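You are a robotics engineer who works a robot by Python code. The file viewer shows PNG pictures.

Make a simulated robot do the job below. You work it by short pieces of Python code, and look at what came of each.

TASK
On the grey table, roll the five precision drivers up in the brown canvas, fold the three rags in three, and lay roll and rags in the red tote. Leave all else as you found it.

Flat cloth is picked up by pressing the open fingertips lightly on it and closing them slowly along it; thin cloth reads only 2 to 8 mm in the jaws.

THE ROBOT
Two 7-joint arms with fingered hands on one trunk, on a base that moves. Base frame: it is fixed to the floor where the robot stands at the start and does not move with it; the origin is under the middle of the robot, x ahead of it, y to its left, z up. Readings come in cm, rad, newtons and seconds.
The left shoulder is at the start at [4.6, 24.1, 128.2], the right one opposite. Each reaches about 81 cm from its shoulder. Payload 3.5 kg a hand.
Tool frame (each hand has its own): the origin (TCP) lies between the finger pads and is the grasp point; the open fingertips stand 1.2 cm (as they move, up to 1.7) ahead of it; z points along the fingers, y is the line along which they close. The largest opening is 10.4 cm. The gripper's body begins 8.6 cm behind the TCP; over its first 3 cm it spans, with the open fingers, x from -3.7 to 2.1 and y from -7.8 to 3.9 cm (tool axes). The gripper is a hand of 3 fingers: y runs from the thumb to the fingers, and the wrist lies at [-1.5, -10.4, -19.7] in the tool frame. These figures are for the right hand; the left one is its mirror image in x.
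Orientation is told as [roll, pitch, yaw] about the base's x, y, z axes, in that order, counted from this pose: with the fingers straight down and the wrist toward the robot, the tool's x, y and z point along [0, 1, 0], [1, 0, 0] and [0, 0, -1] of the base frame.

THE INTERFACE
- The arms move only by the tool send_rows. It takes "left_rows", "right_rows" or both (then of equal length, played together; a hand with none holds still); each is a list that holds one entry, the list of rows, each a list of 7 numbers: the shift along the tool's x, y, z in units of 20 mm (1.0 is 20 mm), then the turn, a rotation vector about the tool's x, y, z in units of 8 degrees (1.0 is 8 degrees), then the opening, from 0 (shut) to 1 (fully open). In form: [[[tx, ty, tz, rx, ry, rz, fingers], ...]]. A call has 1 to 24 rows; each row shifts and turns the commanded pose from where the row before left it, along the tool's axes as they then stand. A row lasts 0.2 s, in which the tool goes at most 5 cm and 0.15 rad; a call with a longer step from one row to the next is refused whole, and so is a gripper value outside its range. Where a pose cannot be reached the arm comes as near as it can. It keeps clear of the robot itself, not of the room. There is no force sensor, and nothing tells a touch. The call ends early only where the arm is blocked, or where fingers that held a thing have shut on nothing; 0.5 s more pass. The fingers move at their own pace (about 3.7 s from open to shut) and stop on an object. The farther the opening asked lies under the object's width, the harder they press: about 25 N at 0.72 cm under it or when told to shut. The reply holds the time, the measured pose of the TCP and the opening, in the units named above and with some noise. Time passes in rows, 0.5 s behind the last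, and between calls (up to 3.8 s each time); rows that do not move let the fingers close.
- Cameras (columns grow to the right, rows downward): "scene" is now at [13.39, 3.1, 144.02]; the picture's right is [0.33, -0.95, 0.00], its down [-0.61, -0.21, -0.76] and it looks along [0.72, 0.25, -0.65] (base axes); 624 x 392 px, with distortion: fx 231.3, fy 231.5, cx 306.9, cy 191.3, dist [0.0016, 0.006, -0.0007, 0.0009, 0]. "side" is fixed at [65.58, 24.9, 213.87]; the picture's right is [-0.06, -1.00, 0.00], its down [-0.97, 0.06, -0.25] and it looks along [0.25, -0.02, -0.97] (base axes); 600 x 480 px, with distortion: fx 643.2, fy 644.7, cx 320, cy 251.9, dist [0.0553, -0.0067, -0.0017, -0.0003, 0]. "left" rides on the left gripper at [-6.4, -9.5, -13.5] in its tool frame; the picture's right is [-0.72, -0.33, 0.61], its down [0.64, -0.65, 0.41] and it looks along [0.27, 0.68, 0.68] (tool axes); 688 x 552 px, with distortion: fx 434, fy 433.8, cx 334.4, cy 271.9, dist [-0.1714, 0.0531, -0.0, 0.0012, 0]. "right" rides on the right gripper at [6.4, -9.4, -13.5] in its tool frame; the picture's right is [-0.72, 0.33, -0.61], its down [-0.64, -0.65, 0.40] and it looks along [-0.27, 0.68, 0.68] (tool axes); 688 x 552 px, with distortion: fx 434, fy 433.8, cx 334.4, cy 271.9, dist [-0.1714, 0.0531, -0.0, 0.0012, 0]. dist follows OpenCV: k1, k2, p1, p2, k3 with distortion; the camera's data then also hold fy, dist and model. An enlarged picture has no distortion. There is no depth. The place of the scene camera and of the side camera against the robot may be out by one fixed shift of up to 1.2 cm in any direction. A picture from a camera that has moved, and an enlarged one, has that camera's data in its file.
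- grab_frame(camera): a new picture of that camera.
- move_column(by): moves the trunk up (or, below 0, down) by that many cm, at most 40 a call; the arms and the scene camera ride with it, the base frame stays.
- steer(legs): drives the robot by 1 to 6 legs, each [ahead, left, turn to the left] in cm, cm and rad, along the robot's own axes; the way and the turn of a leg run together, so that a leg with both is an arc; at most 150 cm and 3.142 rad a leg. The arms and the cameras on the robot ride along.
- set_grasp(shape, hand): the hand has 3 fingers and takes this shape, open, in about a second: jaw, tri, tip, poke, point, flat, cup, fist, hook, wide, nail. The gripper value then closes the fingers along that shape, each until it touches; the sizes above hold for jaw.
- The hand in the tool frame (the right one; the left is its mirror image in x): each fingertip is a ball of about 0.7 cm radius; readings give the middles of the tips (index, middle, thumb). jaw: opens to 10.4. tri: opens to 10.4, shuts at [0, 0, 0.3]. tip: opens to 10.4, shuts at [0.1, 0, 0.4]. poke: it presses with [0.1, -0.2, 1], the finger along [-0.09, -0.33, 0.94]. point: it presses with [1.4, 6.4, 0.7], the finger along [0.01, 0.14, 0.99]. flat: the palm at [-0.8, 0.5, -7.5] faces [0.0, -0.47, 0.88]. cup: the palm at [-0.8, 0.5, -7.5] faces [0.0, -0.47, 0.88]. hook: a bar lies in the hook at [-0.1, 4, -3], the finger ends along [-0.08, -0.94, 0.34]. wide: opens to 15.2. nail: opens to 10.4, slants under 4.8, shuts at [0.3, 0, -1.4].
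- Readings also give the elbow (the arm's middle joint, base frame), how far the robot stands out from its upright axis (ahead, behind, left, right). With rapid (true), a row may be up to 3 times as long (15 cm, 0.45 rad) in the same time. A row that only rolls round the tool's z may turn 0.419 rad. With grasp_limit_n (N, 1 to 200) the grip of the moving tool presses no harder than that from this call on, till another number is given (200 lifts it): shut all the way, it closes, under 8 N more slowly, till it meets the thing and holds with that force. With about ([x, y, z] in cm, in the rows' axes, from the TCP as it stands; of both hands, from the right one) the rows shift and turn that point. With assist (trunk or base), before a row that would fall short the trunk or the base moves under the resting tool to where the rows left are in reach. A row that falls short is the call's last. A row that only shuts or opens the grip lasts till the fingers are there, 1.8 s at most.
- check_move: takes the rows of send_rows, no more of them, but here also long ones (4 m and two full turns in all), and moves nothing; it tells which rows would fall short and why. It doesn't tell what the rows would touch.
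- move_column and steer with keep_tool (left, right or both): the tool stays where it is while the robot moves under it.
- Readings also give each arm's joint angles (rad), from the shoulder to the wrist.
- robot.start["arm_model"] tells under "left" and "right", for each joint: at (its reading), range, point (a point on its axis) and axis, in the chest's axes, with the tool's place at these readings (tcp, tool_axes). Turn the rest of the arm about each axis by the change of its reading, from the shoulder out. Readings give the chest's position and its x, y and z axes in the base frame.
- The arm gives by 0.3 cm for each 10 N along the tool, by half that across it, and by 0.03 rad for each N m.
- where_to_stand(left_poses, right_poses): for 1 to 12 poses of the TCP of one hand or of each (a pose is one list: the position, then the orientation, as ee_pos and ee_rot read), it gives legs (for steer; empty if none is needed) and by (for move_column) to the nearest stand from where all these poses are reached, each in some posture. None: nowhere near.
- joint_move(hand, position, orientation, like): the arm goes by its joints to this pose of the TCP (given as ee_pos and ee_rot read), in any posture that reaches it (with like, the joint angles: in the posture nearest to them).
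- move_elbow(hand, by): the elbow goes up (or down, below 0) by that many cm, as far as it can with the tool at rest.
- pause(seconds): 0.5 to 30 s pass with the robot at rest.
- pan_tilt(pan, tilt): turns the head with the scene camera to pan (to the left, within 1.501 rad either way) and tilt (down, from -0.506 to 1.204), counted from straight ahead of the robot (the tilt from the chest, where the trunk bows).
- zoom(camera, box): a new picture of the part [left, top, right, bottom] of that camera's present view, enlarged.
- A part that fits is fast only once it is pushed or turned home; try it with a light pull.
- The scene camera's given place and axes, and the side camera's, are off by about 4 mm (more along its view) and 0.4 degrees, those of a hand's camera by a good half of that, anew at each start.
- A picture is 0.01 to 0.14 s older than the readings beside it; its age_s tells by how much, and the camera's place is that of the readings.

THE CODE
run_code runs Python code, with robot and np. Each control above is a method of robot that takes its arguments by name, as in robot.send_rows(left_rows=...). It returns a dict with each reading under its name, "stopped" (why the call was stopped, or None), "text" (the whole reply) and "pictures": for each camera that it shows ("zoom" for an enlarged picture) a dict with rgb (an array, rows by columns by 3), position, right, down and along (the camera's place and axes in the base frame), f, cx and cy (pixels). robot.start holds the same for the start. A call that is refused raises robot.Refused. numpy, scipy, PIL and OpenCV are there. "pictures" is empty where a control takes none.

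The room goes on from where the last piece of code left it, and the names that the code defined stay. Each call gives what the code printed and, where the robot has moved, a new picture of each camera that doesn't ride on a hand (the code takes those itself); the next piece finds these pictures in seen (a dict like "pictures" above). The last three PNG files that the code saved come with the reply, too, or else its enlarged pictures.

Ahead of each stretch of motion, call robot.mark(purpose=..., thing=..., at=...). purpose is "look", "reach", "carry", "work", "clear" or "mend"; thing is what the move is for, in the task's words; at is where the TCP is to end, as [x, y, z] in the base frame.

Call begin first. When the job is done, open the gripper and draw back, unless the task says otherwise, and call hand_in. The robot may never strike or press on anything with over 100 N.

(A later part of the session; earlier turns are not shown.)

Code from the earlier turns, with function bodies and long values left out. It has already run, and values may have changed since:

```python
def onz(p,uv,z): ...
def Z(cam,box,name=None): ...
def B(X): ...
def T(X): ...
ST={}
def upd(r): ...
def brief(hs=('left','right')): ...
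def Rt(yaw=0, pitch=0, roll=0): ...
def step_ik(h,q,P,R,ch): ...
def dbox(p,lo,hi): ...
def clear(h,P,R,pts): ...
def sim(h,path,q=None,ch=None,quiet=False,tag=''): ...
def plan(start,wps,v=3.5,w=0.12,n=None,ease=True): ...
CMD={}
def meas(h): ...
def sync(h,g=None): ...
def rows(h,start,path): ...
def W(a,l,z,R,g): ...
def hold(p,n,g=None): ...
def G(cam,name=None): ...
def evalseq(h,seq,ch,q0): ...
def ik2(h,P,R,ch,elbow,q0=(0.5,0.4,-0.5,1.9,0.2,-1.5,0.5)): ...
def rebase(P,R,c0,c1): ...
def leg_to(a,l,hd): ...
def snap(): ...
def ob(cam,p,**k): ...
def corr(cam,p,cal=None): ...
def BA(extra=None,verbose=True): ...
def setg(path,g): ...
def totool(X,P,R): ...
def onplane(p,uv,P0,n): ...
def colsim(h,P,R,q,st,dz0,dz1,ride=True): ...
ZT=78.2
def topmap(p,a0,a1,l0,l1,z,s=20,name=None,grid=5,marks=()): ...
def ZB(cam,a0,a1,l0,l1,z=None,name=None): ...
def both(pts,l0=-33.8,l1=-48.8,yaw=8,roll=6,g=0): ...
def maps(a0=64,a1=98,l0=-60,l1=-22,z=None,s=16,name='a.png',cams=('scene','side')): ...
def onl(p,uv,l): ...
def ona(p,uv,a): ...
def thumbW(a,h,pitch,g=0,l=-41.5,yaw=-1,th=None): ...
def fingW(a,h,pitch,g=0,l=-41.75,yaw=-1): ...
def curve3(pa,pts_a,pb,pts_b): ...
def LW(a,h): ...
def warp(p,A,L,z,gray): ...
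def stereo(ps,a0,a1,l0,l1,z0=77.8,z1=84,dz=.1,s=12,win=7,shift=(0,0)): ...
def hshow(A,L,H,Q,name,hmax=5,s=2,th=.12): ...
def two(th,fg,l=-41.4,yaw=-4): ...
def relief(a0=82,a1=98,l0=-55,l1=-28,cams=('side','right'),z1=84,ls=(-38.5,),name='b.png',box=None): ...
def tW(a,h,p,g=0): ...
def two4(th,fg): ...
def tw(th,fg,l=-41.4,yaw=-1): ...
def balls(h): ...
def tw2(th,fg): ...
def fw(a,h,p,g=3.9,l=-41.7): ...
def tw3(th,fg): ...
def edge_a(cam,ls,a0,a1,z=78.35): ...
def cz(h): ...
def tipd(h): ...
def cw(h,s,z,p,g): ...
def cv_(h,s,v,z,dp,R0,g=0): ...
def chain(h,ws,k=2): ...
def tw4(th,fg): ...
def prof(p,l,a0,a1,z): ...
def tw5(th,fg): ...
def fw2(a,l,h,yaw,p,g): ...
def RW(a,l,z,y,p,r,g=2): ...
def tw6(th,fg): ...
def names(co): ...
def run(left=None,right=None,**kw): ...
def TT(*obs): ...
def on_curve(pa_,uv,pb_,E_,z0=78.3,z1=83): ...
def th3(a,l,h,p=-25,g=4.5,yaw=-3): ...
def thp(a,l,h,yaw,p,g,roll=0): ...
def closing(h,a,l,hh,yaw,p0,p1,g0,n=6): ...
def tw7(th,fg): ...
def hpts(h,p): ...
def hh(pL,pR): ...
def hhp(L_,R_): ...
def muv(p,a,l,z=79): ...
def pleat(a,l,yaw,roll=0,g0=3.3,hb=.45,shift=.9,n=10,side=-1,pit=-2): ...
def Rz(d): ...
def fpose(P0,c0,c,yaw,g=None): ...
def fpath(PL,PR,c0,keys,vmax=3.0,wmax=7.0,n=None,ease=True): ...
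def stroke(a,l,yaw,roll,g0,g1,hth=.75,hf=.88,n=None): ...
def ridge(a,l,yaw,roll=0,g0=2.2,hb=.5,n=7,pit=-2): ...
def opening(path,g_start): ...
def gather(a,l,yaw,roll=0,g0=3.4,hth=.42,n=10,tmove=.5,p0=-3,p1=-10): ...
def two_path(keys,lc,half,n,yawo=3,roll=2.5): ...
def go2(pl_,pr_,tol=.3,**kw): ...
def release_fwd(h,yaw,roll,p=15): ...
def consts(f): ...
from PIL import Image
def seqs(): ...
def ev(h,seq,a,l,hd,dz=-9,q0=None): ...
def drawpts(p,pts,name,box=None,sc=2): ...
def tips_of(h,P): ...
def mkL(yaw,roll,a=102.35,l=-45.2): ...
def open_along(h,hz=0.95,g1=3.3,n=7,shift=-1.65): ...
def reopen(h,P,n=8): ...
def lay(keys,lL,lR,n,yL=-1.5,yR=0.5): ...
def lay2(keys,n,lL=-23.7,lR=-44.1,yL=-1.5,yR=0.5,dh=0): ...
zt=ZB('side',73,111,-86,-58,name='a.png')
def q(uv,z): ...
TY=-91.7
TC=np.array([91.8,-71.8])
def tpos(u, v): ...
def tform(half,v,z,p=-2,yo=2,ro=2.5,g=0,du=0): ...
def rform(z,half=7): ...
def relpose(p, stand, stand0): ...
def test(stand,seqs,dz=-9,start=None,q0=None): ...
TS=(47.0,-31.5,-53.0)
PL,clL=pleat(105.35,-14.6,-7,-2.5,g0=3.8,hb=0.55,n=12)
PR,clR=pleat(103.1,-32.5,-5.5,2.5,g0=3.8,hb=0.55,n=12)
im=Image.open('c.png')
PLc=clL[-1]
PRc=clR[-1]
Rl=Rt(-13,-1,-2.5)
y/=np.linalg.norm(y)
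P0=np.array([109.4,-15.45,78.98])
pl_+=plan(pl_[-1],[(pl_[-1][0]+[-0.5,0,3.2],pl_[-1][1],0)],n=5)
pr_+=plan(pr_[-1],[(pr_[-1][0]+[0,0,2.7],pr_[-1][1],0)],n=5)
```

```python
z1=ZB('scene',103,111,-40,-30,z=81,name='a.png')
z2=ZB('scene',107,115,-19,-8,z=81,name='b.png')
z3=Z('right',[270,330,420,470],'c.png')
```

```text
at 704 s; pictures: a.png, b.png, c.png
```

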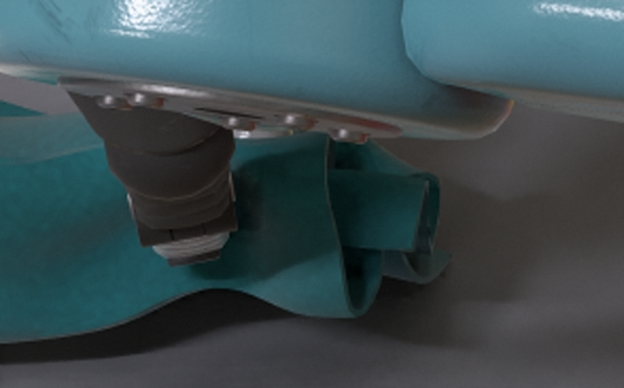

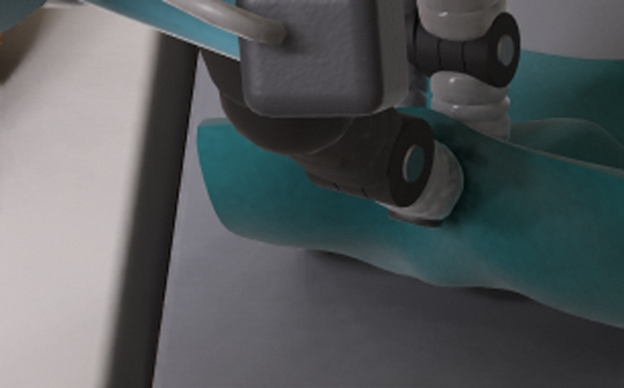

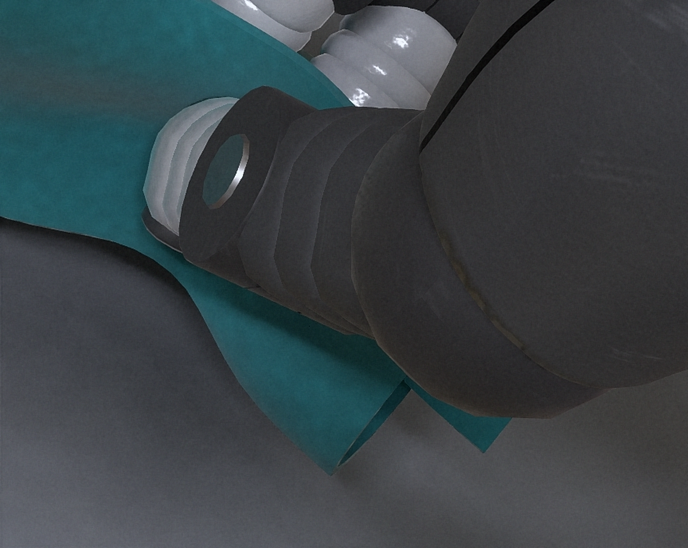

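```python
robot.mark(purpose='carry',thing='teal rag',at=B([109,-16,87]).tolist())
pl_=plan(CMD['left'],[(CMD['left'][0]+[0,0.2,5],CMD['left'][1],0)],n=6)
pr_=plan(CMD['right'],[(CMD['right'][0]+[0,0,5],Rt(-9,-2,2.5),0)],n=6)
go2(pl_,pr_); brief()
pl=G('left','b.png'); pr=G('right','a.png')
zs=ZB('scene',102,118,-41,-7,z=84,name='c.png')
```

```text
right 6 rows err 0.02 lim 0.42(j2) {'wall': 21.0, 'back': 23.2, 'table': 15.5, 'tote': 16.7} q [ 1.39  0.03 -1.57  1.31  0.59 -1.32  1.46] el [ 82. -58. 110.]
 left 6 rows err 0.02 lim 0.87(j4) {'wall': 63.3, 'back': 17.9, 'table': 15.6, 'tote': 39.9} q [ 1.29  0.84 -1.4   1.65  0.82 -0.95  0.88] el [ 82.   9. 111.]
hh (2.3, 8, 8)
left at [110.75 -15.57  87.16] err [-0.    0.11 -0.02] rot [ 0.2 -0.1  0.2] w 0.55
right at [106.46 -32.84  87.3 ] err [-0.1  -0.    0.05] rot [ 0.3  0.2 -0. ] w 0.63
[1.54 1.7 ] [1.57 1.97]
left T [110.75 -15.57  87.16] rpy [ -2.3  -1.1 -12.8] w 0.55 elbow [ 82.   9. 111.] q [1.311, 0.845, -1.419, 1.651, 0.817, -0.942, 0.901] tips [[-0.61, 0.98, 0.27], [1.1, 0.68, 0.33], [-0.13, -0.48, 0.12]]
right T [106.46 -32.84  87.3 ] rpy [ 2.8 -1.8 -9. ] w 0.63 elbow [ 82. -58. 110.] q [1.401, 0.033, -1.576, 1.318, 0.606, -1.316, 1.471] tips [[0.58, 0.79, 0.45], [-1.14, 0.97, 0.29], [-0.02, -0.65, 0.25]]
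t 706.1 base [ 49.14 -31.66] -6.8 chest [ 54.13 -32.31 119.34] bow 7.9 out [64.0, 24.0, 52.0, 30.0] stopped None
at 707 s; pictures: scene, side, b.png, a.png, c.png
```

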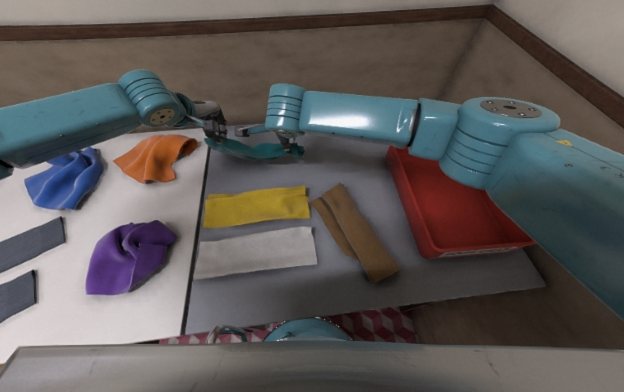

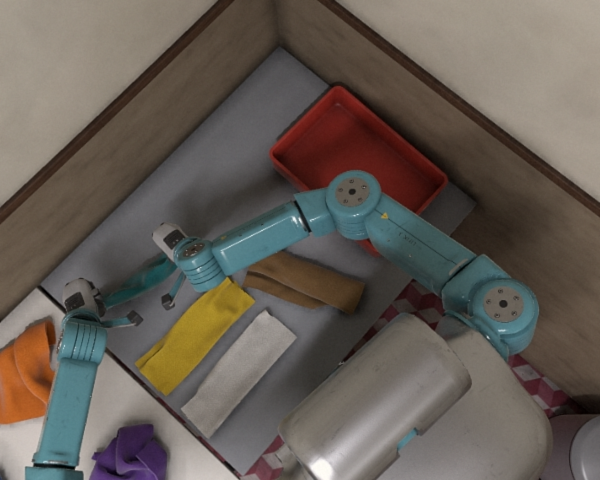

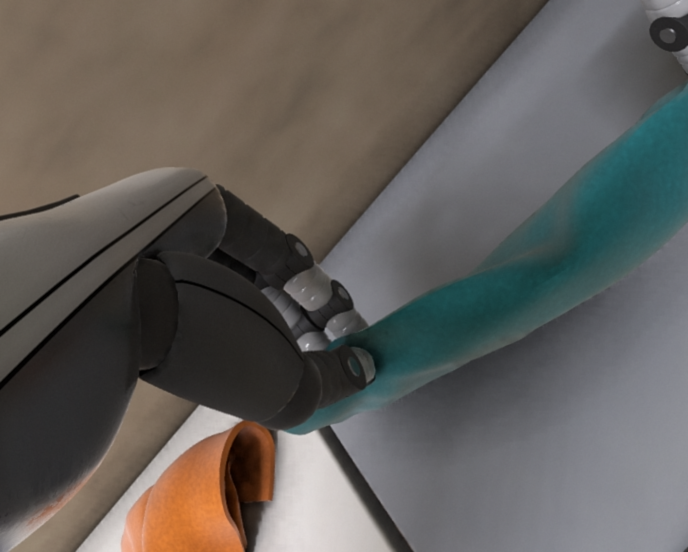

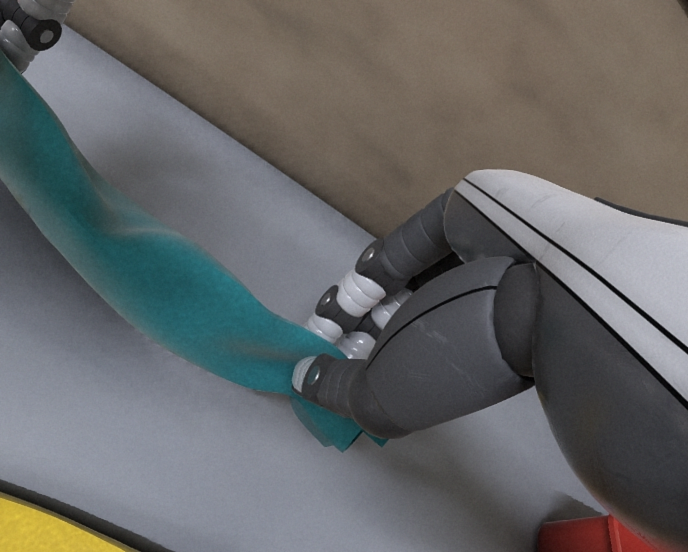

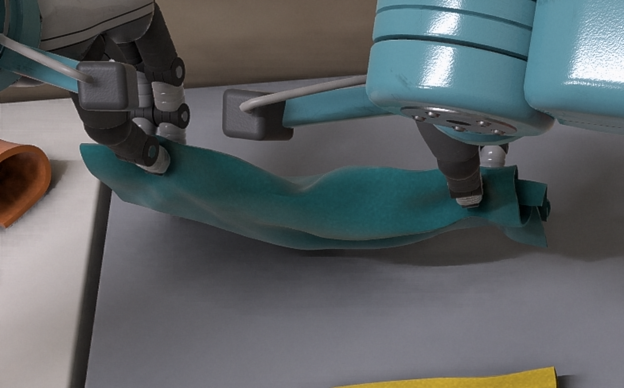

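```python
print('BR',TT((pr,(327,447)),(zs,(547,247))))
def onplane(p,uv,P0,nrm):
    A_=T(onz(p,uv,70)); B_=T(onz(p,uv,90)); t=np.dot(P0-A_,nrm)/np.dot(B_-A_,nrm); X=A_+t*(B_-A_); return np.round([X[0],X[1],X[2]-ZT],1)
mid=(CMD['left'][0]+CMD['right'][0])/2; dd=CMD['left'][0]-CMD['right'][0]; nrm=np.array([dd[1],-dd[0],0]); nrm/=np.linalg.norm(nrm)
print(mid,nrm,np.linalg.norm(dd),np.degrees(np.arctan2(nrm[1],nrm[0])))
for uv in [(115,203),(200,222),(300,249),(400,246),(470,227),(547,247),(310,235),(320,178)]:
    print(uv,onplane(zs,uv,mid,nrm),onplane(zs,uv,mid+nrm,nrm))
ZB('side',102,116,-38,-8,z=84,name='c.png')
im=Image.open('c.png'); im.resize((im.width*2,im.height*2),Image.LANCZOS).save('c.png')
z1=ZB('scene',103,111,-40,-30,z=85,name='a.png')
z2=ZB('scene',107,115,-21,-8,z=84,name='b.png')
```

```text
BR [105.01 -36.85   4.54]
[108.66 -24.26  87.22] [ 0.97 -0.24  0.  ] 17.659886610075127 -13.71610467591038
(115, 203) [111.8 -11.4   4.1] [113.  -10.9   2.9]
(200, 222) [110.6 -16.3   3.1] [111.7 -15.9   1.9]
(300, 249) [109.2 -22.    1.5] [110.3 -21.7   0.2]
(400, 246) [107.7 -28.2   2.7] [108.7 -28.1   1.5]
(470, 227) [106.6 -32.5   5. ] [107.7 -32.5   3.9]
(547, 247) [105.6 -36.9   3.9] [106.6 -37.    2.7]
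(310, 235) [109.  -22.9   2.9] [110.1 -22.6   1.7]
(320, 178) [108.6 -24.4   8. ] [109.7 -24.2   6.9]
at 707 s; pictures: c.png, a.png, b.png
```

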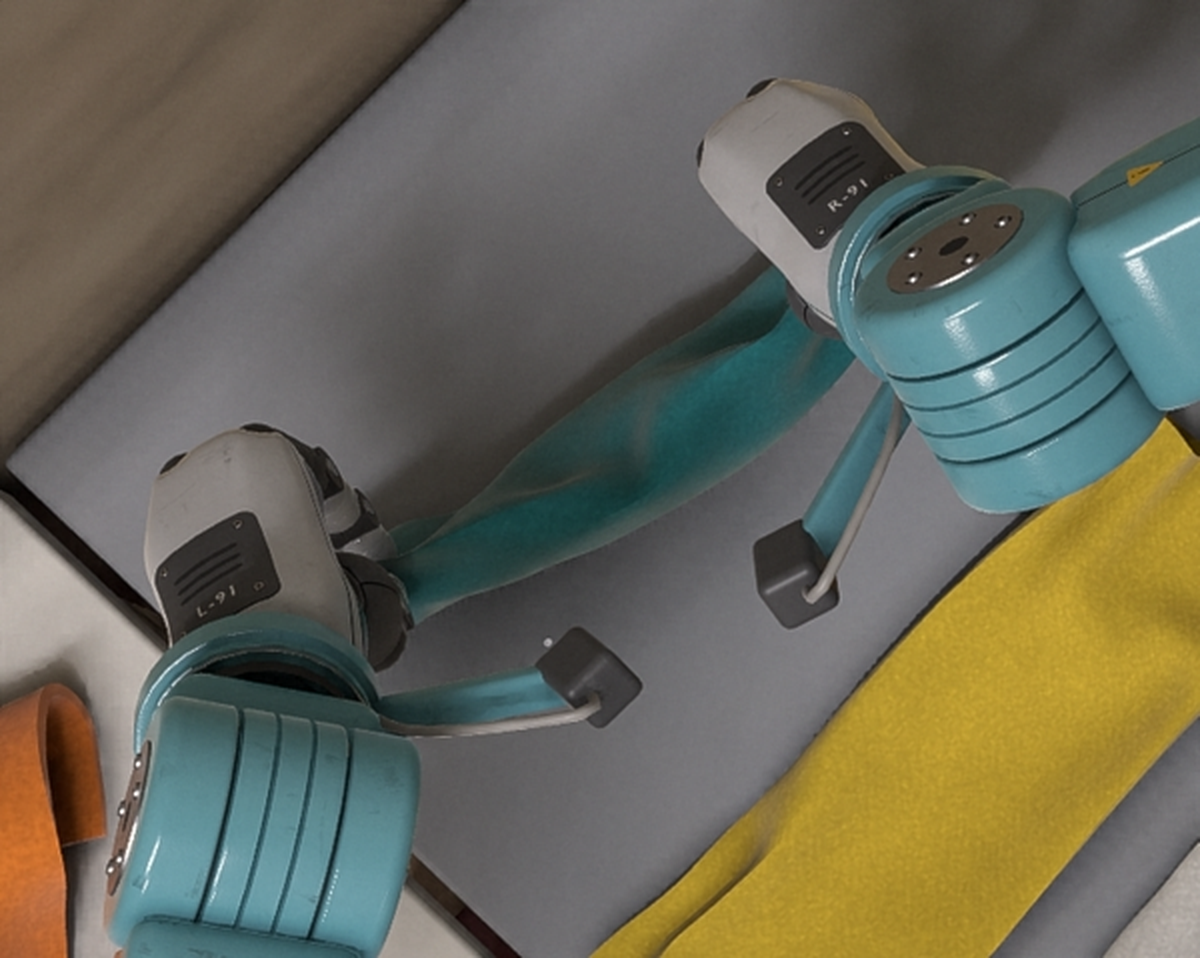

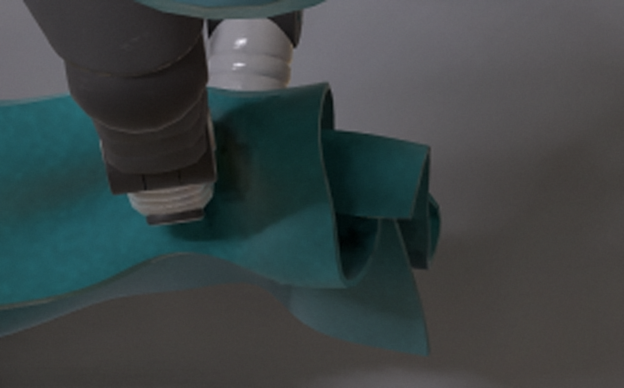

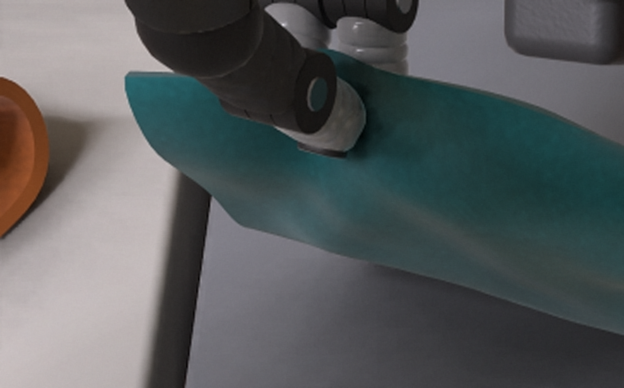

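```python
def standnow():
    x,y,hd=ST['robot x, y, heading']; p=T(np.array([x,y,0.])); return (p[0],p[1],np.degrees(hd)-45)
def formation():
    PL,PR=CMD['left'],CMD['right']; c0=(PL[0]+PR[0])/2; d=PL[0]-PR[0]
    return c0,np.degrees(np.arctan2(-d[0],d[1])),np.linalg.norm(d[:2])
def to_carry(v,z,stand,lift=4):
    now=standnow(); c0,fy,sp=formation()
    ct=np.r_[tpos(0,v),z]
    cc=relpose((ct,np.eye(3),0),stand,now)[0]; dy=TY+(now[2]-stand[2])-fy
    keys=[(c0[0],c0[1],c0[2],0),(c0[0]+0.15*(cc[0]-c0[0]),c0[1]+0.15*(cc[1]-c0[1]),c0[2]+0.55*(z-c0[2]),0.15*dy),(cc[0],cc[1],z,dy)]
    return fpath(CMD['left'],CMD['right'],c0,keys,vmax=2.2,wmax=4.5),cc,dy
(pl_,pr_),cc,dy=to_carry(-0.7,97,TS)
print(standnow(),formation(),cc,dy,len(pl_))
robot.mark(purpose='carry',thing='teal rag',at=B(np.r_[tpos(8.9,-0.7),97]).tolist())
ok=go2(pl_,pr_); brief()
print(leg_to(*TS))
```

```text
(np.float64(49.14392129246506), np.float64(-31.6642416615336), np.float64(-6.841010844287169)) (array([108.66, -24.26,  87.22]), np.float64(-13.71610467591038), np.float64(17.6597478770426)) [109.73 -27.77  97.  ] -31.824906168376792 12
 right 12 rows err 0.02 lim 0.12(j6) {'wall': 20.6, 'back': 23.3, 'table': 20.7, 'tote': 19.1} q [ 1.53 -0.09 -1.44  1.34  0.7  -1.88  1.87] el [ 83. -54. 114.]
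 left 12 rows err 0.02 lim 0.85(j4) {'wall': 63.4, 'back': 9.7, 'table': 20.7, 'tote': 41.8} q [ 1.52  0.61 -1.31  1.19  1.49 -0.99 -0.12] el [ 87.   3. 115.]
hh (2.3, 8, 8)
left at [116.04 -21.55  96.96] err [ 0.    0.03 -0.01] rot [ 0.  -0.3  0.1] w 0.55
right at [103.34 -33.95  97.04] err [-0.09  0.    0.  ] rot [0.2 0.1 0.2] w 0.63
[1.54 1.7 ] [1.57 1.97]
left T [116.04 -21.55  96.96] rpy [ -2.3  -1.2 -44.8] w 0.55 elbow [ 87.   3. 115.] q [1.522, 0.611, -1.323, 1.197, 1.491, -0.986, -0.115] tips [[-0.61, 0.98, 0.27], [1.1, 0.68, 0.33], [-0.13, -0.48, 0.12]]
right T [103.34 -33.95  97.04] rpy [  2.6  -1.8 -40.6] w 0.63 elbow [ 83. -55. 116.] q [1.616, -0.084, -1.548, 1.346, 0.831, -1.817, 1.943] tips [[0.58, 0.79, 0.45], [-1.14, 0.97, 0.29], [-0.02, -0.65, 0.25]]
t 709.5 base [ 49.14 -31.66] -6.8 chest [ 54.14 -32.31 119.34] bow 7.9 out [70.0, 24.0, 46.0, 30.0] stopped None
[-1.9836541205935538, -0.9552582485877655, -0.8056263401595464]
at 710 s; pictures: scene, side
```

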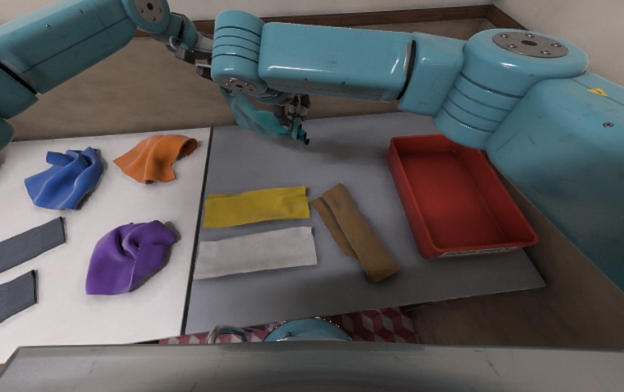

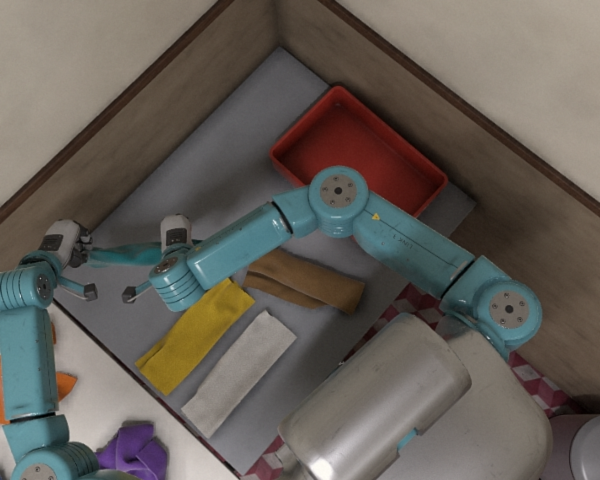

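```python
robot.mark(purpose='carry',thing='teal rag',at=B(np.r_[tpos(8.9,-0.7),97]).tolist())
r=robot.steer(legs=[leg_to(*TS)]); upd(r); sync('left',0); sync('right',0); brief(); print(tipd('left'),tipd('right'),formation())
pl=G('left','b.png'); pr=G('right','a.png')
zs=ZB('scene',74,110,-85,-58,z=86,name='c.png')
```

```text
left T [100.88 -72.54  96.98] rpy [ -2.3  -1.2 -90.6] w 0.55 elbow [ 98. -34. 115.] q [1.524, 0.611, -1.323, 1.199, 1.487, -0.986, -0.113] tips [[-0.61, 0.98, 0.27], [1.1, 0.68, 0.33], [-0.13, -0.48, 0.12]]
right T [ 83.15 -72.09  97.04] rpy [  2.5  -1.9 -86.8] w 0.59 elbow [ 54. -72. 116.] q [1.614, -0.086, -1.546, 1.34, 0.829, -1.819, 1.944] tips [[0.58, 0.79, 0.45], [-1.14, 0.97, 0.29], [-0.19, -0.69, 0.18]]
t 712.3 base [ 47.23 -31.34] -53.3 chest [ 50.1  -35.55 119.34] bow 7.9 out [70.0, 24.0, 46.0, 30.0] stopped None
[1.54 1.7 ] [1.69 1.92] (array([ 92.02, -72.32,  97.01]), np.float64(-91.46177601629118), np.float64(17.74001127395358))
at 713 s; pictures: scene, side, b.png, a.png, c.png
```

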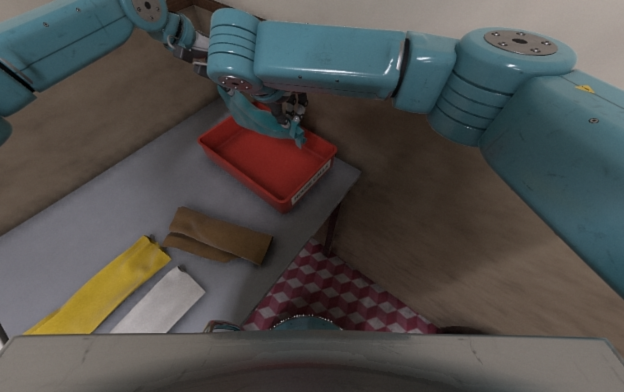

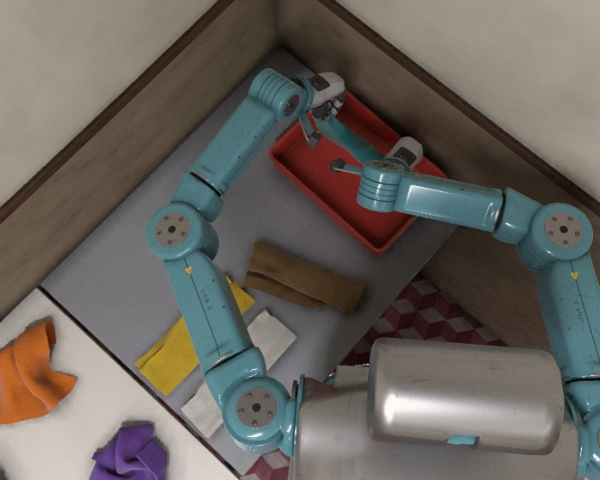

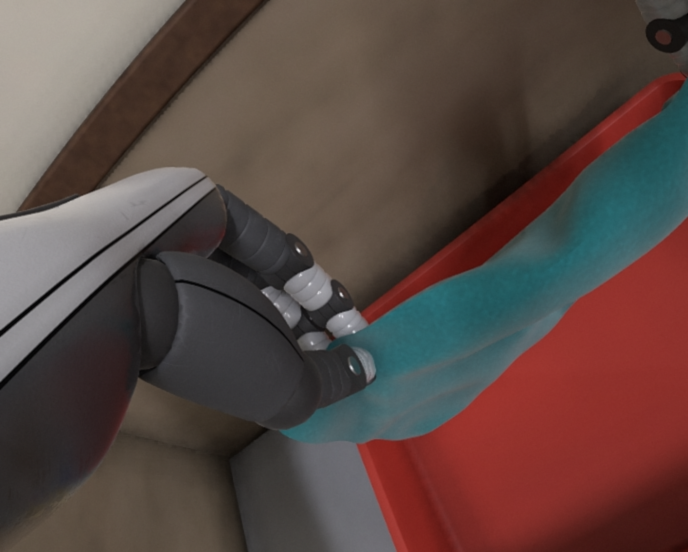

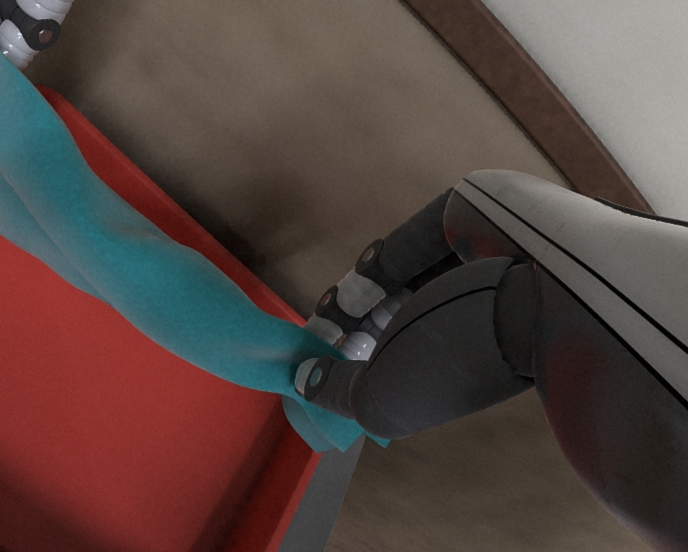

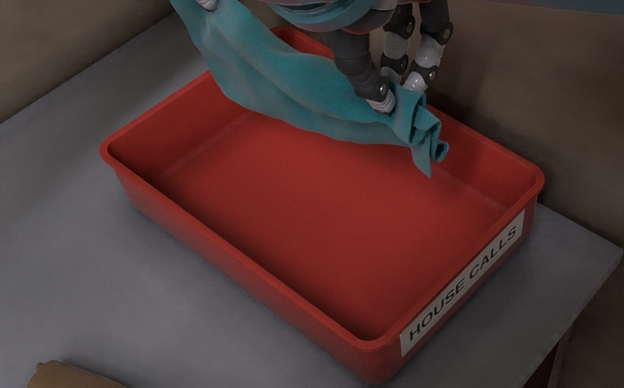

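```python
mid,fy,sp=formation(); nrm=np.array([np.cos(np.radians(fy)),np.sin(np.radians(fy)),0])
for uv in [(175,8),(205,68),(225,97),(290,120),(350,140),(410,148),(430,178)]:
    print(uv,onplane(zs,uv,mid,nrm),onplane(zs,uv,mid+nrm*1.5,nrm))
print('BR',TT((pr,(320,452)),(zs,(430,178))))
print('rim FL',TT((zs,(100,151)),(zt,(176/2,345/2))),'NR',TT((zs,(543,182)),(zt,(1054/2,475/2))))
# floor edges: far edge and right edge, seen from side, scene and hand cameras
for z in (78.4,78.8,79.2,79.6):
    f=lambda p,uv:np.round(T(onz(p,uv,z))[:2],1)
    print(z,'far: side',f(zt,(200,103.5)),'scene',f(zs,(205,143)),'left',f(pl,(447,520)),'| right: side',f(zt,(470,231.5)),'scene',f(zs,(480,188)),'| near: right',f(pr,(235,480)))
for z in (84.5,85.2,86):
    f=lambda p,uv:np.round(T(onz(p,uv,z))[:2],1)
    print(z,'far outer: left cam',f(pl,(378,500)),'side',f(zt,(150,99.5)),'scene',f(zs,(160,105)),'| near outer: right cam',f(pr,(298,505)),'side',f(zt,(480,299)),'| right outer',f(pl,(500,206)),f(pr,(190,215)),f(zt,(500,206)))
```

```text
(175, 8) [107.4 -72.7  14.8] [110.1 -74.3  12.8]
(205, 68) [105.8 -72.7   9.5] [108.4 -74.2   7.2]
(225, 97) [104.  -72.6   7.2] [106.6 -74.2   4.8]
(290, 120) [ 95.  -72.4   9.6] [ 97.1 -73.9   7.4]
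(350, 140) [ 87.9 -72.2  11.7] [ 89.6 -73.8   9.6]
(410, 148) [ 81.5 -72.   14.8] [ 82.9 -73.6  12.8]
(430, 178) [ 79.7 -72.   12.9] [ 81.  -73.5  10.8]
BR [ 79.05 -71.16  14.05]
rim FL [107.88 -61.6    6.85] NR [ 75.68 -82.32   6.37]
78.4 far: side [107.  -75.3] scene [108.  -71.3] left [107.  -69.2] | right: side [ 80.4 -82. ] scene [ 82.7 -83.1] | near: right [ 77.5 -72.1]
78.8 far: side [106.9 -75.1] scene [107.6 -71.1] left [106.8 -69.1] | right: side [ 80.4 -81.9] scene [ 82.5 -82.8] | near: right [ 77.6 -71.9]
79.2 far: side [106.8 -75. ] scene [107.2 -70.8] left [106.7 -69. ] | right: side [ 80.3 -81.7] scene [ 82.3 -82.5] | near: right [ 77.8 -71.8]
79.6 far: side [106.7 -74.9] scene [106.8 -70.6] left [106.5 -68.9] | right: side [ 80.3 -81.5] scene [ 82.1 -82.2] | near: right [ 77.9 -71.7]
84.5 far outer: left cam [108.3 -71.1] side [108.6 -70.5] scene [108.9 -68.8] | near outer: right cam [ 75.  -71.1] side [ 75.1 -75.4] | right outer [ 90.1 -83.7] [ 92.9 -83.7] [ 79.2 -83.1]
85.2 far outer: left cam [108.  -70.9] side [108.4 -70.3] scene [108.1 -68.4] | near outer: right cam [ 75.4 -70.8] side [ 75.1 -75.2] | right outer [ 90.3 -83.1] [ 92.8 -83.1] [ 79.1 -82.8]
86 far outer: left cam [107.6 -70.6] side [108.1 -70. ] scene [107.2 -68. ] | near outer: right cam [ 75.8 -70.5] side [ 75.  -74.9] | right outer [ 90.4 -82.5] [ 92.6 -82.5] [ 79.  -82.5]
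at 713 s; pictures: none, as the robot has not moved
```

```python
FZ=78.8
def tw(u,v,h,yaw,p,ro,g=0):
    a=tpos(u,v); return W(a[0],a[1],FZ+h,Rt(TY+yaw,p,ro),g)
def tote_gap(h,P,g=None):
    # clearance of the thumb and finger outlines to the tote's inner walls (cm), below the rim
    s=1 if h=='right' else -1; gy=(P[2] if g is None else g)/2
    prof=[]
    for z,yt,yf in [(0.5,-1.5-gy,1.5+gy),(-1.5,-2.6-gy*0.95,2.6+gy*0.9),(-3,-4.0-gy*0.7,3.6+gy*0.7),(-4.5,-4.8-gy*0.45,4.1+gy*0.55),(-6.5,-5.2-gy*0.2,4.1+gy*0.3),(-8.6,-7.8,4.0),(-11,-7.8,3.9)]:
        for x in (-2.8,2.4):
            prof+= [(x*s,yt,z),(x*s,yf,z)]
    X=P[0]+np.array(prof)@P[1].T
    c,s_=np.cos(np.radians(-1.7)),np.sin(np.radians(-1.7)); D=X[:,:2]-TC
    u=D[:,0]*c+D[:,1]*s_; v=-D[:,0]*s_+D[:,1]*c
    ins=np.minimum(15.6-np.abs(u),10.6-np.abs(v)); above=X[:,2]-85.2
    return round(float(np.min(np.where(above>0,np.where(ins>0,np.hypot(ins,above),above),ins))),1)
kL=[(8.85,-1.8,15),(8.8,-2.5,12),(8.7,0.3,9),(8.65,3,6.5),(8.7,5,4.3),(8.8,4.8,2.8),(8.85,4.2,1.7)]
kR=[(-8.75,-2,13.5),(-8.6,-2.7,9.5),(-8.55,-2.2,6.5),(-8.55,-1,4.6),(-8.6,1.3,3.0),(-8.75,2.7,2.2),(-8.85,3.6,1.7)]
wl=[tw(u,v,h,-1,-3,-2.5) for u,v,h in kL]; wr=[tw(u,v,h,3,-3,2.5) for u,v,h in kR]
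from scipy.interpolate import PchipInterpolator
from scipy.spatial.transform import Rotation as Rot, Slerp
def timed(start,ws,ks):
    t=np.r_[0,np.cumsum(ks)]; P=[start]+ws
    f=PchipInterpolator(t,np.array([p[0] for p in P])); sl=Slerp(t,Rot.from_matrix(np.array([p[1] for p in P])))
    return [(f(i),sl([i]).as_matrix()[0],float(np.interp(i,t,[p[2] for p in P]))) for i in range(1,int(t[-1])+1)]
ks=[3,2,3,3,3,2,2]
pl_=timed(CMD['left'],wl,ks); pr_=timed(CMD['right'],wr,ks)
print([round(float(np.linalg.norm(a[0]-b[0])),1) for a,b in zip(pl_,pr_)])
print([tote_gap('left',p) for p in pl_]); print([tote_gap('right',p) for p in pr_])
sim('left',pl_); sim('right',pr_); print(hhp(pl_,pr_))
```

```text
[17.7, 17.7, 17.7, 17.6, 17.6, 17.6, 17.6, 17.6, 17.7, 17.7, 17.8, 17.8, 17.8, 17.7, 17.7, 17.7, 17.7, 17.7]
[10.9, 9.9, 8.8, 7.5, 6.3, 5.5, 4.9, 4.5, 4.2, 4.1, 4.1, 3.3, 2.3, 1.6, 1.4, 1.0, 1.0, 1.3]
[10.5, 9.1, 7.5, 5.9, 4.8, 4.3, 4.2, 4.2, 4.1, 4.1, 4.0, 3.9, 3.9, 3.8, 3.4, 2.8, 2.3, 1.9]
 left 18 rows err 0.02 lim 0.92(j2) {'wall': 14.0, 'back': 17.3, 'table': 13.1, 'tote': 6.1} q [ 1.19  0.67 -1.35  1.19  1.49 -0.66 -0.32] el [ 97. -30. 107.]
 right 18 rows err 0.02 lim 0.17(j2) {'wall': 6.8, 'back': 35.0, 'table': 13.1, 'tote': 6.1} q [ 1.31 -0.23 -1.77  1.11  0.63 -1.63  2.12] el [ 56. -67. 107.]
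(2.3, 8, 8)
at 713 s; pictures: none, as the robot has not moved
```

```python
robot.mark(purpose='carry',thing='teal rag',at=B(pl_[-1][0]).tolist())
go2(pl_,pr_); brief()
pl=G('left','b.png'); pr=G('right','a.png')
zs=ZB('scene',74,110,-85,-58,z=82,name='c.png')
```

```text
right 18 rows err 0.02 lim 0.17(j2) {'wall': 6.8, 'back': 35.0, 'table': 13.1, 'tote': 6.1} q [ 1.31 -0.23 -1.77  1.11  0.63 -1.63  2.12] el [ 56. -67. 107.]
 left 18 rows err 0.02 lim 0.92(j2) {'wall': 14.0, 'back': 17.3, 'table': 13.1, 'tote': 6.1} q [ 1.19  0.67 -1.35  1.19  1.49 -0.66 -0.32] el [ 97. -30. 107.]
hh (2.3, 8, 8)
left at [100.72 -67.84  80.5 ] err [-0.05  0.02 -0.  ] rot [-0.1  0.1 -0.1] w 0.55
right at [ 83.09 -67.9   80.48] err [ 0.02  0.04 -0.02] rot [-0.1  0.1  0.1] w 0.59
[1.54 1.72] [1.69 1.92]
left T [100.72 -67.84  80.5 ] rpy [ -2.6  -3.1 -92.8] w 0.55 elbow [ 97. -30. 107.] q [1.189, 0.674, -1.333, 1.189, 1.491, -0.663, -0.325] tips [[-0.61, 0.98, 0.27], [1.16, 0.66, 0.18], [-0.13, -0.48, 0.12]]
right T [ 83.09 -67.9   80.48] rpy [  2.4  -3.1 -88.6] w 0.59 elbow [ 55. -66. 106.] q [1.236, -0.22, -1.658, 1.108, 0.499, -1.674, 2.051] tips [[0.58, 0.79, 0.45], [-1.14, 0.97, 0.29], [-0.19, -0.69, 0.18]]
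t 716.9 base [ 47.23 -31.34] -53.3 chest [ 50.11 -35.52 119.34] bow 7.9 out [66.0, 24.0, 48.0, 30.0] stopped None
at 717 s; pictures: scene, side, b.png, a.png, c.png
```

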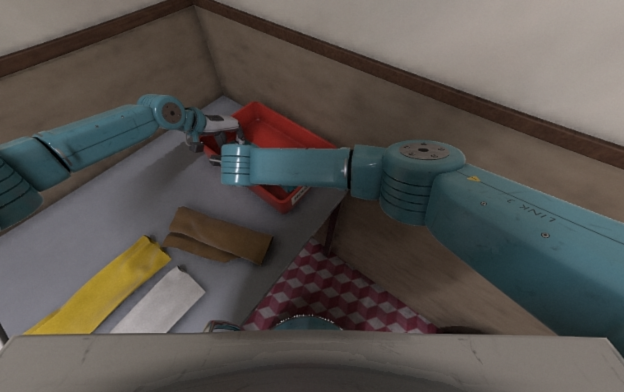

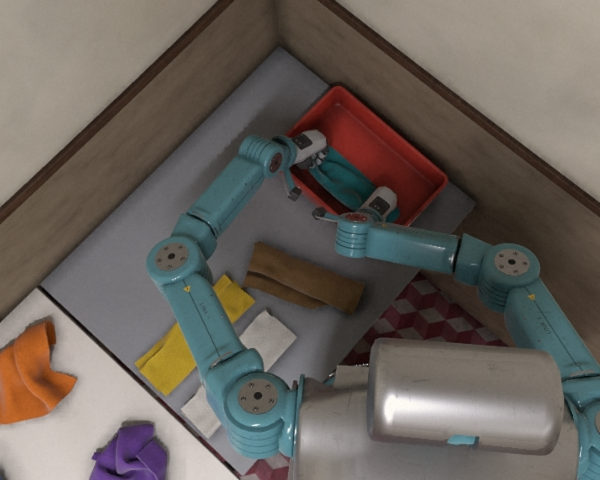

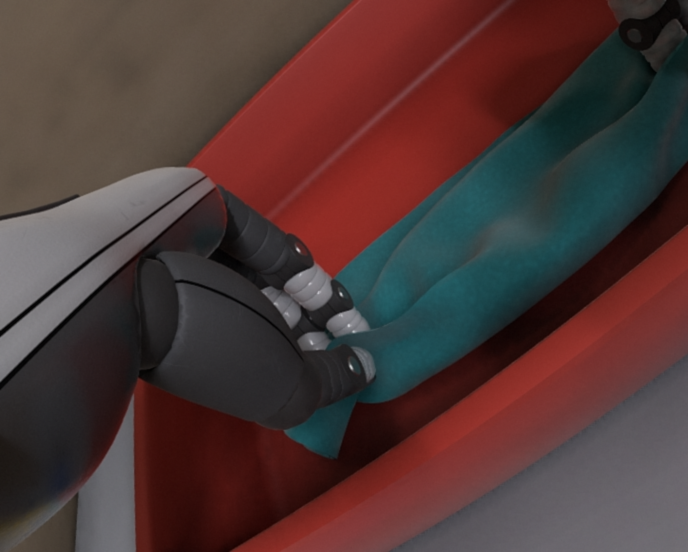

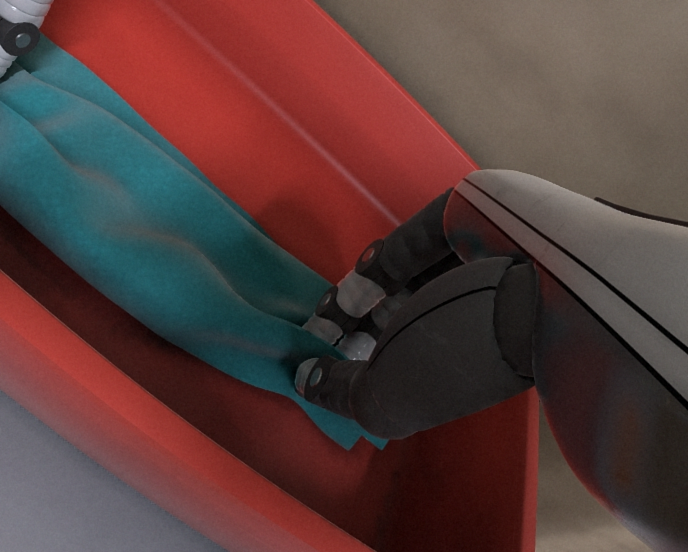

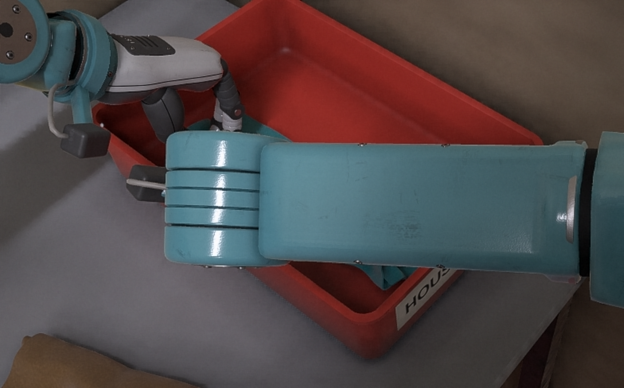

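```python
robot.mark(purpose='clear',thing='teal rag',at=B(CMD['left'][0]+[0,0,5]).tolist())
def release_back(h,steps=((0.15,0,1.1),(0.3,0.1,1.65),(0.5,0.5,2.0),(0.8,1.3,2.0),(1.0,2.5,2.0),(0.8,3.8,2.0),(0.3,4.8,2.0))):
    P,R,_=CMD[h]; y=R[:,1].copy(); y[2]=0; y/=np.linalg.norm(y)
    return [(P-y*d+[0,0,z],R,g) for d,z,g in steps]
pl_=release_back('left'); pr_=release_back('right')
print([tote_gap('left',p) for p in pl_],[tote_gap('right',p) for p in pr_])
go2(pl_,pr_); brief()
pl=G('left','b.png'); pr=G('right','a.png')
maps(73,111,-86,-57,z=79.3,s=22,name='m.png',cams=('side',))
```

```text
[0.9, 0.7, 0.4, 0.7, 0.7, 1.9, 2.8] [1.5, 1.2, 0.9, 1.1, 1.2, 2.3, 3.3]
 right 7 rows err 0.02 lim 0.18(j2) {'wall': 11.1, 'back': 35.2, 'table': 13.1, 'tote': 6.1} q [ 1.31 -0.19 -1.6   1.23  0.55 -1.79  2.04] el [ 55. -68. 108.]
 left 7 rows err 0.02 lim 1.08(j2) {'wall': 20.9, 'back': 17.3, 'table': 13.1, 'tote': 6.1} q [ 1.26  0.74 -1.33  1.31  1.46 -0.74 -0.22] el [ 98. -29. 109.]
hh (2.3, 8, 8)
left at [100.78 -67.54  85.33] err [-0.01  0.02  0.03] rot [-0.1  0.  -0.1] w 1.81
right at [ 83.01 -67.67  85.35] err [-0.04 -0.03  0.05] rot [-0.1  0.1  0.1] w 2.0
[3.51 3.67] [3.61 3.7 ]
left T [100.78 -67.54  85.33] rpy [ -2.5  -3.1 -92.8] w 1.81 elbow [ 98. -29. 109.] q [1.255, 0.74, -1.314, 1.312, 1.454, -0.749, -0.225] tips [[-0.55, 1.66, 0.36], [1.08, 1.67, 0.4], [-0.06, -1.82, 0.31]]
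right T [ 83.01 -67.67  85.35] rpy [  2.4  -3.1 -88.6] w 2.0 elbow [ 55. -68. 108.] q [1.3, -0.192, -1.585, 1.234, 0.529, -1.796, 2.028] tips [[0.63, 1.74, 0.31], [-1.11, 1.72, 0.43], [-0.02, -1.81, 0.31]]
t 718.8 base [ 47.23 -31.34] -53.3 chest [ 50.11 -35.55 119.34] bow 7.9 out [67.0, 24.0, 49.0, 30.0] stopped None
at 719 s; pictures: scene, side, b.png, a.png, m.png
```

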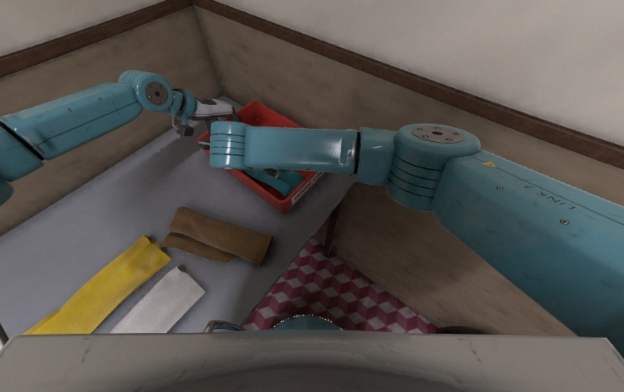

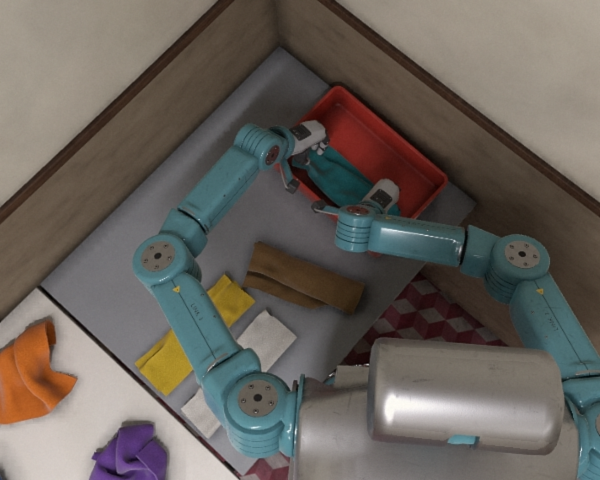

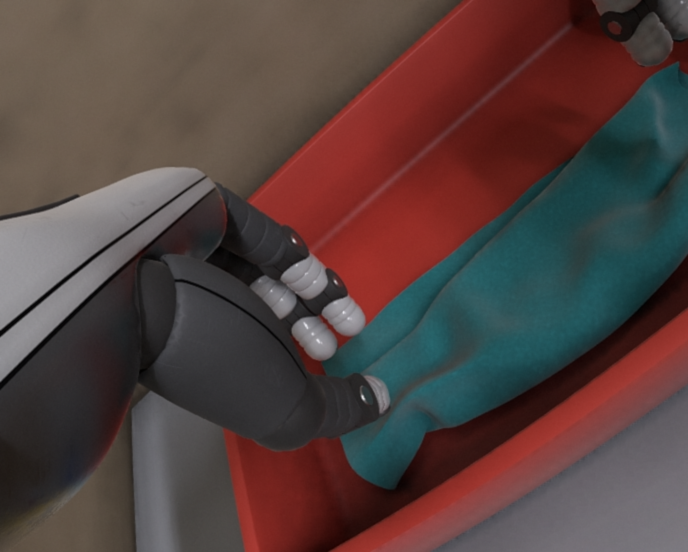

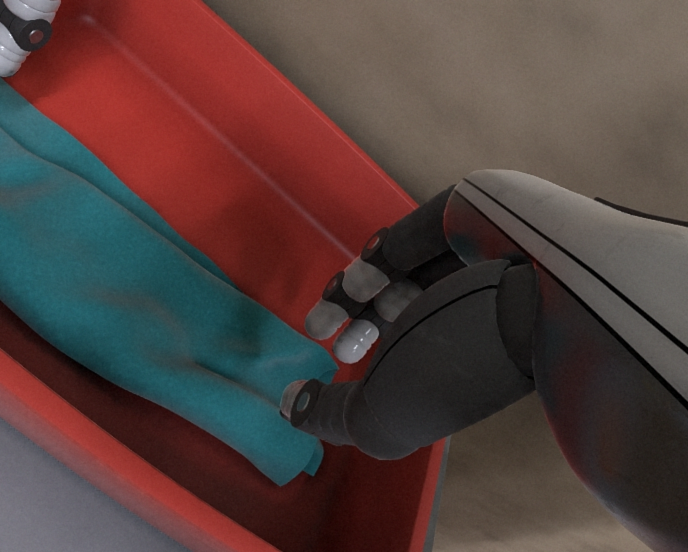

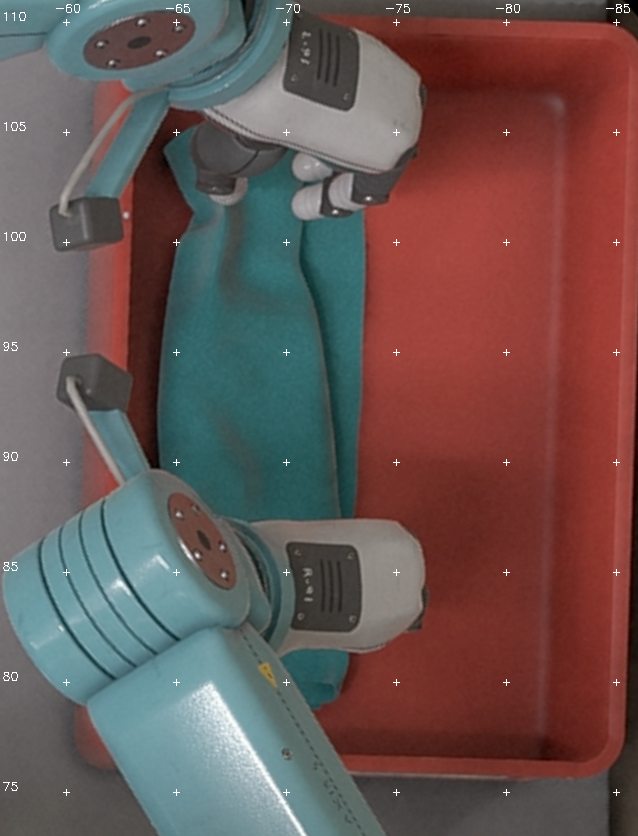

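```python
robot.mark(purpose='work',thing='teal rag',at=B([100.8,-67.9,79.85]).tolist())
PL=W(100.9,-67.9,79.85,Rt(TY-1,-1,-2),2.0); PR=W(83.2,-67.7,79.9,Rt(TY+3,-1,2),2.0)
pl_=plan(CMD['left'],[(PL[0]+[0,0.1,1.8],PL[1],2.0),PL],n=7); pr_=plan(CMD['right'],[(PR[0]+[0,0,1.8],PR[1],2.0),PR],n=7)
print([tote_gap('left',p) for p in pl_],[tote_gap('right',p) for p in pr_])
go2(pl_,pr_); brief(); print(balls('left'),balls('right'))
pl=G('left','b.png'); pr=G('right','a.png')
```

```text
[2.7, 2.1, 1.7, 1.5, 1.1, 1.0, 1.1] [3.1, 2.6, 2.1, 1.9, 1.4, 1.3, 1.3]
 right 7 rows err 0.01 lim 0.18(j2) {'wall': 11.2, 'back': 34.9, 'table': 12.8, 'tote': 5.8} q [ 1.22 -0.22 -1.63  1.08  0.5  -1.65  2.02] el [ 55. -66. 105.]
 left 7 rows err 0.02 lim 1.05(j2) {'wall': 20.2, 'back': 17.3, 'table': 12.8, 'tote': 5.8} q [ 1.19  0.65 -1.33  1.15  1.46 -0.69 -0.32] el [ 97. -31. 107.]
hh (2.0, 8, 8)
left at [100.86 -67.95  79.92] err [-0.04 -0.05  0.07] rot [ 0.1  0.  -0.1] w 1.85
right at [ 83.23 -67.67  79.93] err [0.03 0.03 0.03] rot [-0.2 -0.1  0.1] w 2.0
[3.51 3.67] [3.61 3.7 ]
left T [100.86 -67.95  79.92] rpy [ -2.   -0.9 -92.8] w 1.85 elbow [ 97. -31. 107.] q [1.206, 0.644, -1.356, 1.147, 1.478, -0.688, -0.318] tips [[-0.55, 1.66, 0.36], [1.08, 1.67, 0.4], [-0.06, -1.82, 0.31]]
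right T [ 83.23 -67.67  79.93] rpy [  2.1  -1.2 -88.6] w 2.0 elbow [ 55. -66. 106.] q [1.223, -0.223, -1.639, 1.082, 0.511, -1.651, 2.028] tips [[0.63, 1.74, 0.31], [-1.11, 1.72, 0.43], [-0.02, -1.81, 0.31]]
t 720.7 base [ 47.23 -31.34] -53.3 chest [ 50.11 -35.51 119.34] bow 7.9 out [67.0, 24.0, 47.0, 30.0] stopped None
[[100.22, -69.59, 1.41], [101.84, -69.68, 1.31], [100.88, -66.14, 1.38]] [[83.91, -69.4, 1.48], [82.18, -69.43, 1.3], [83.17, -65.87, 1.38]]
at 721 s; pictures: scene, side, b.png, a.png
```

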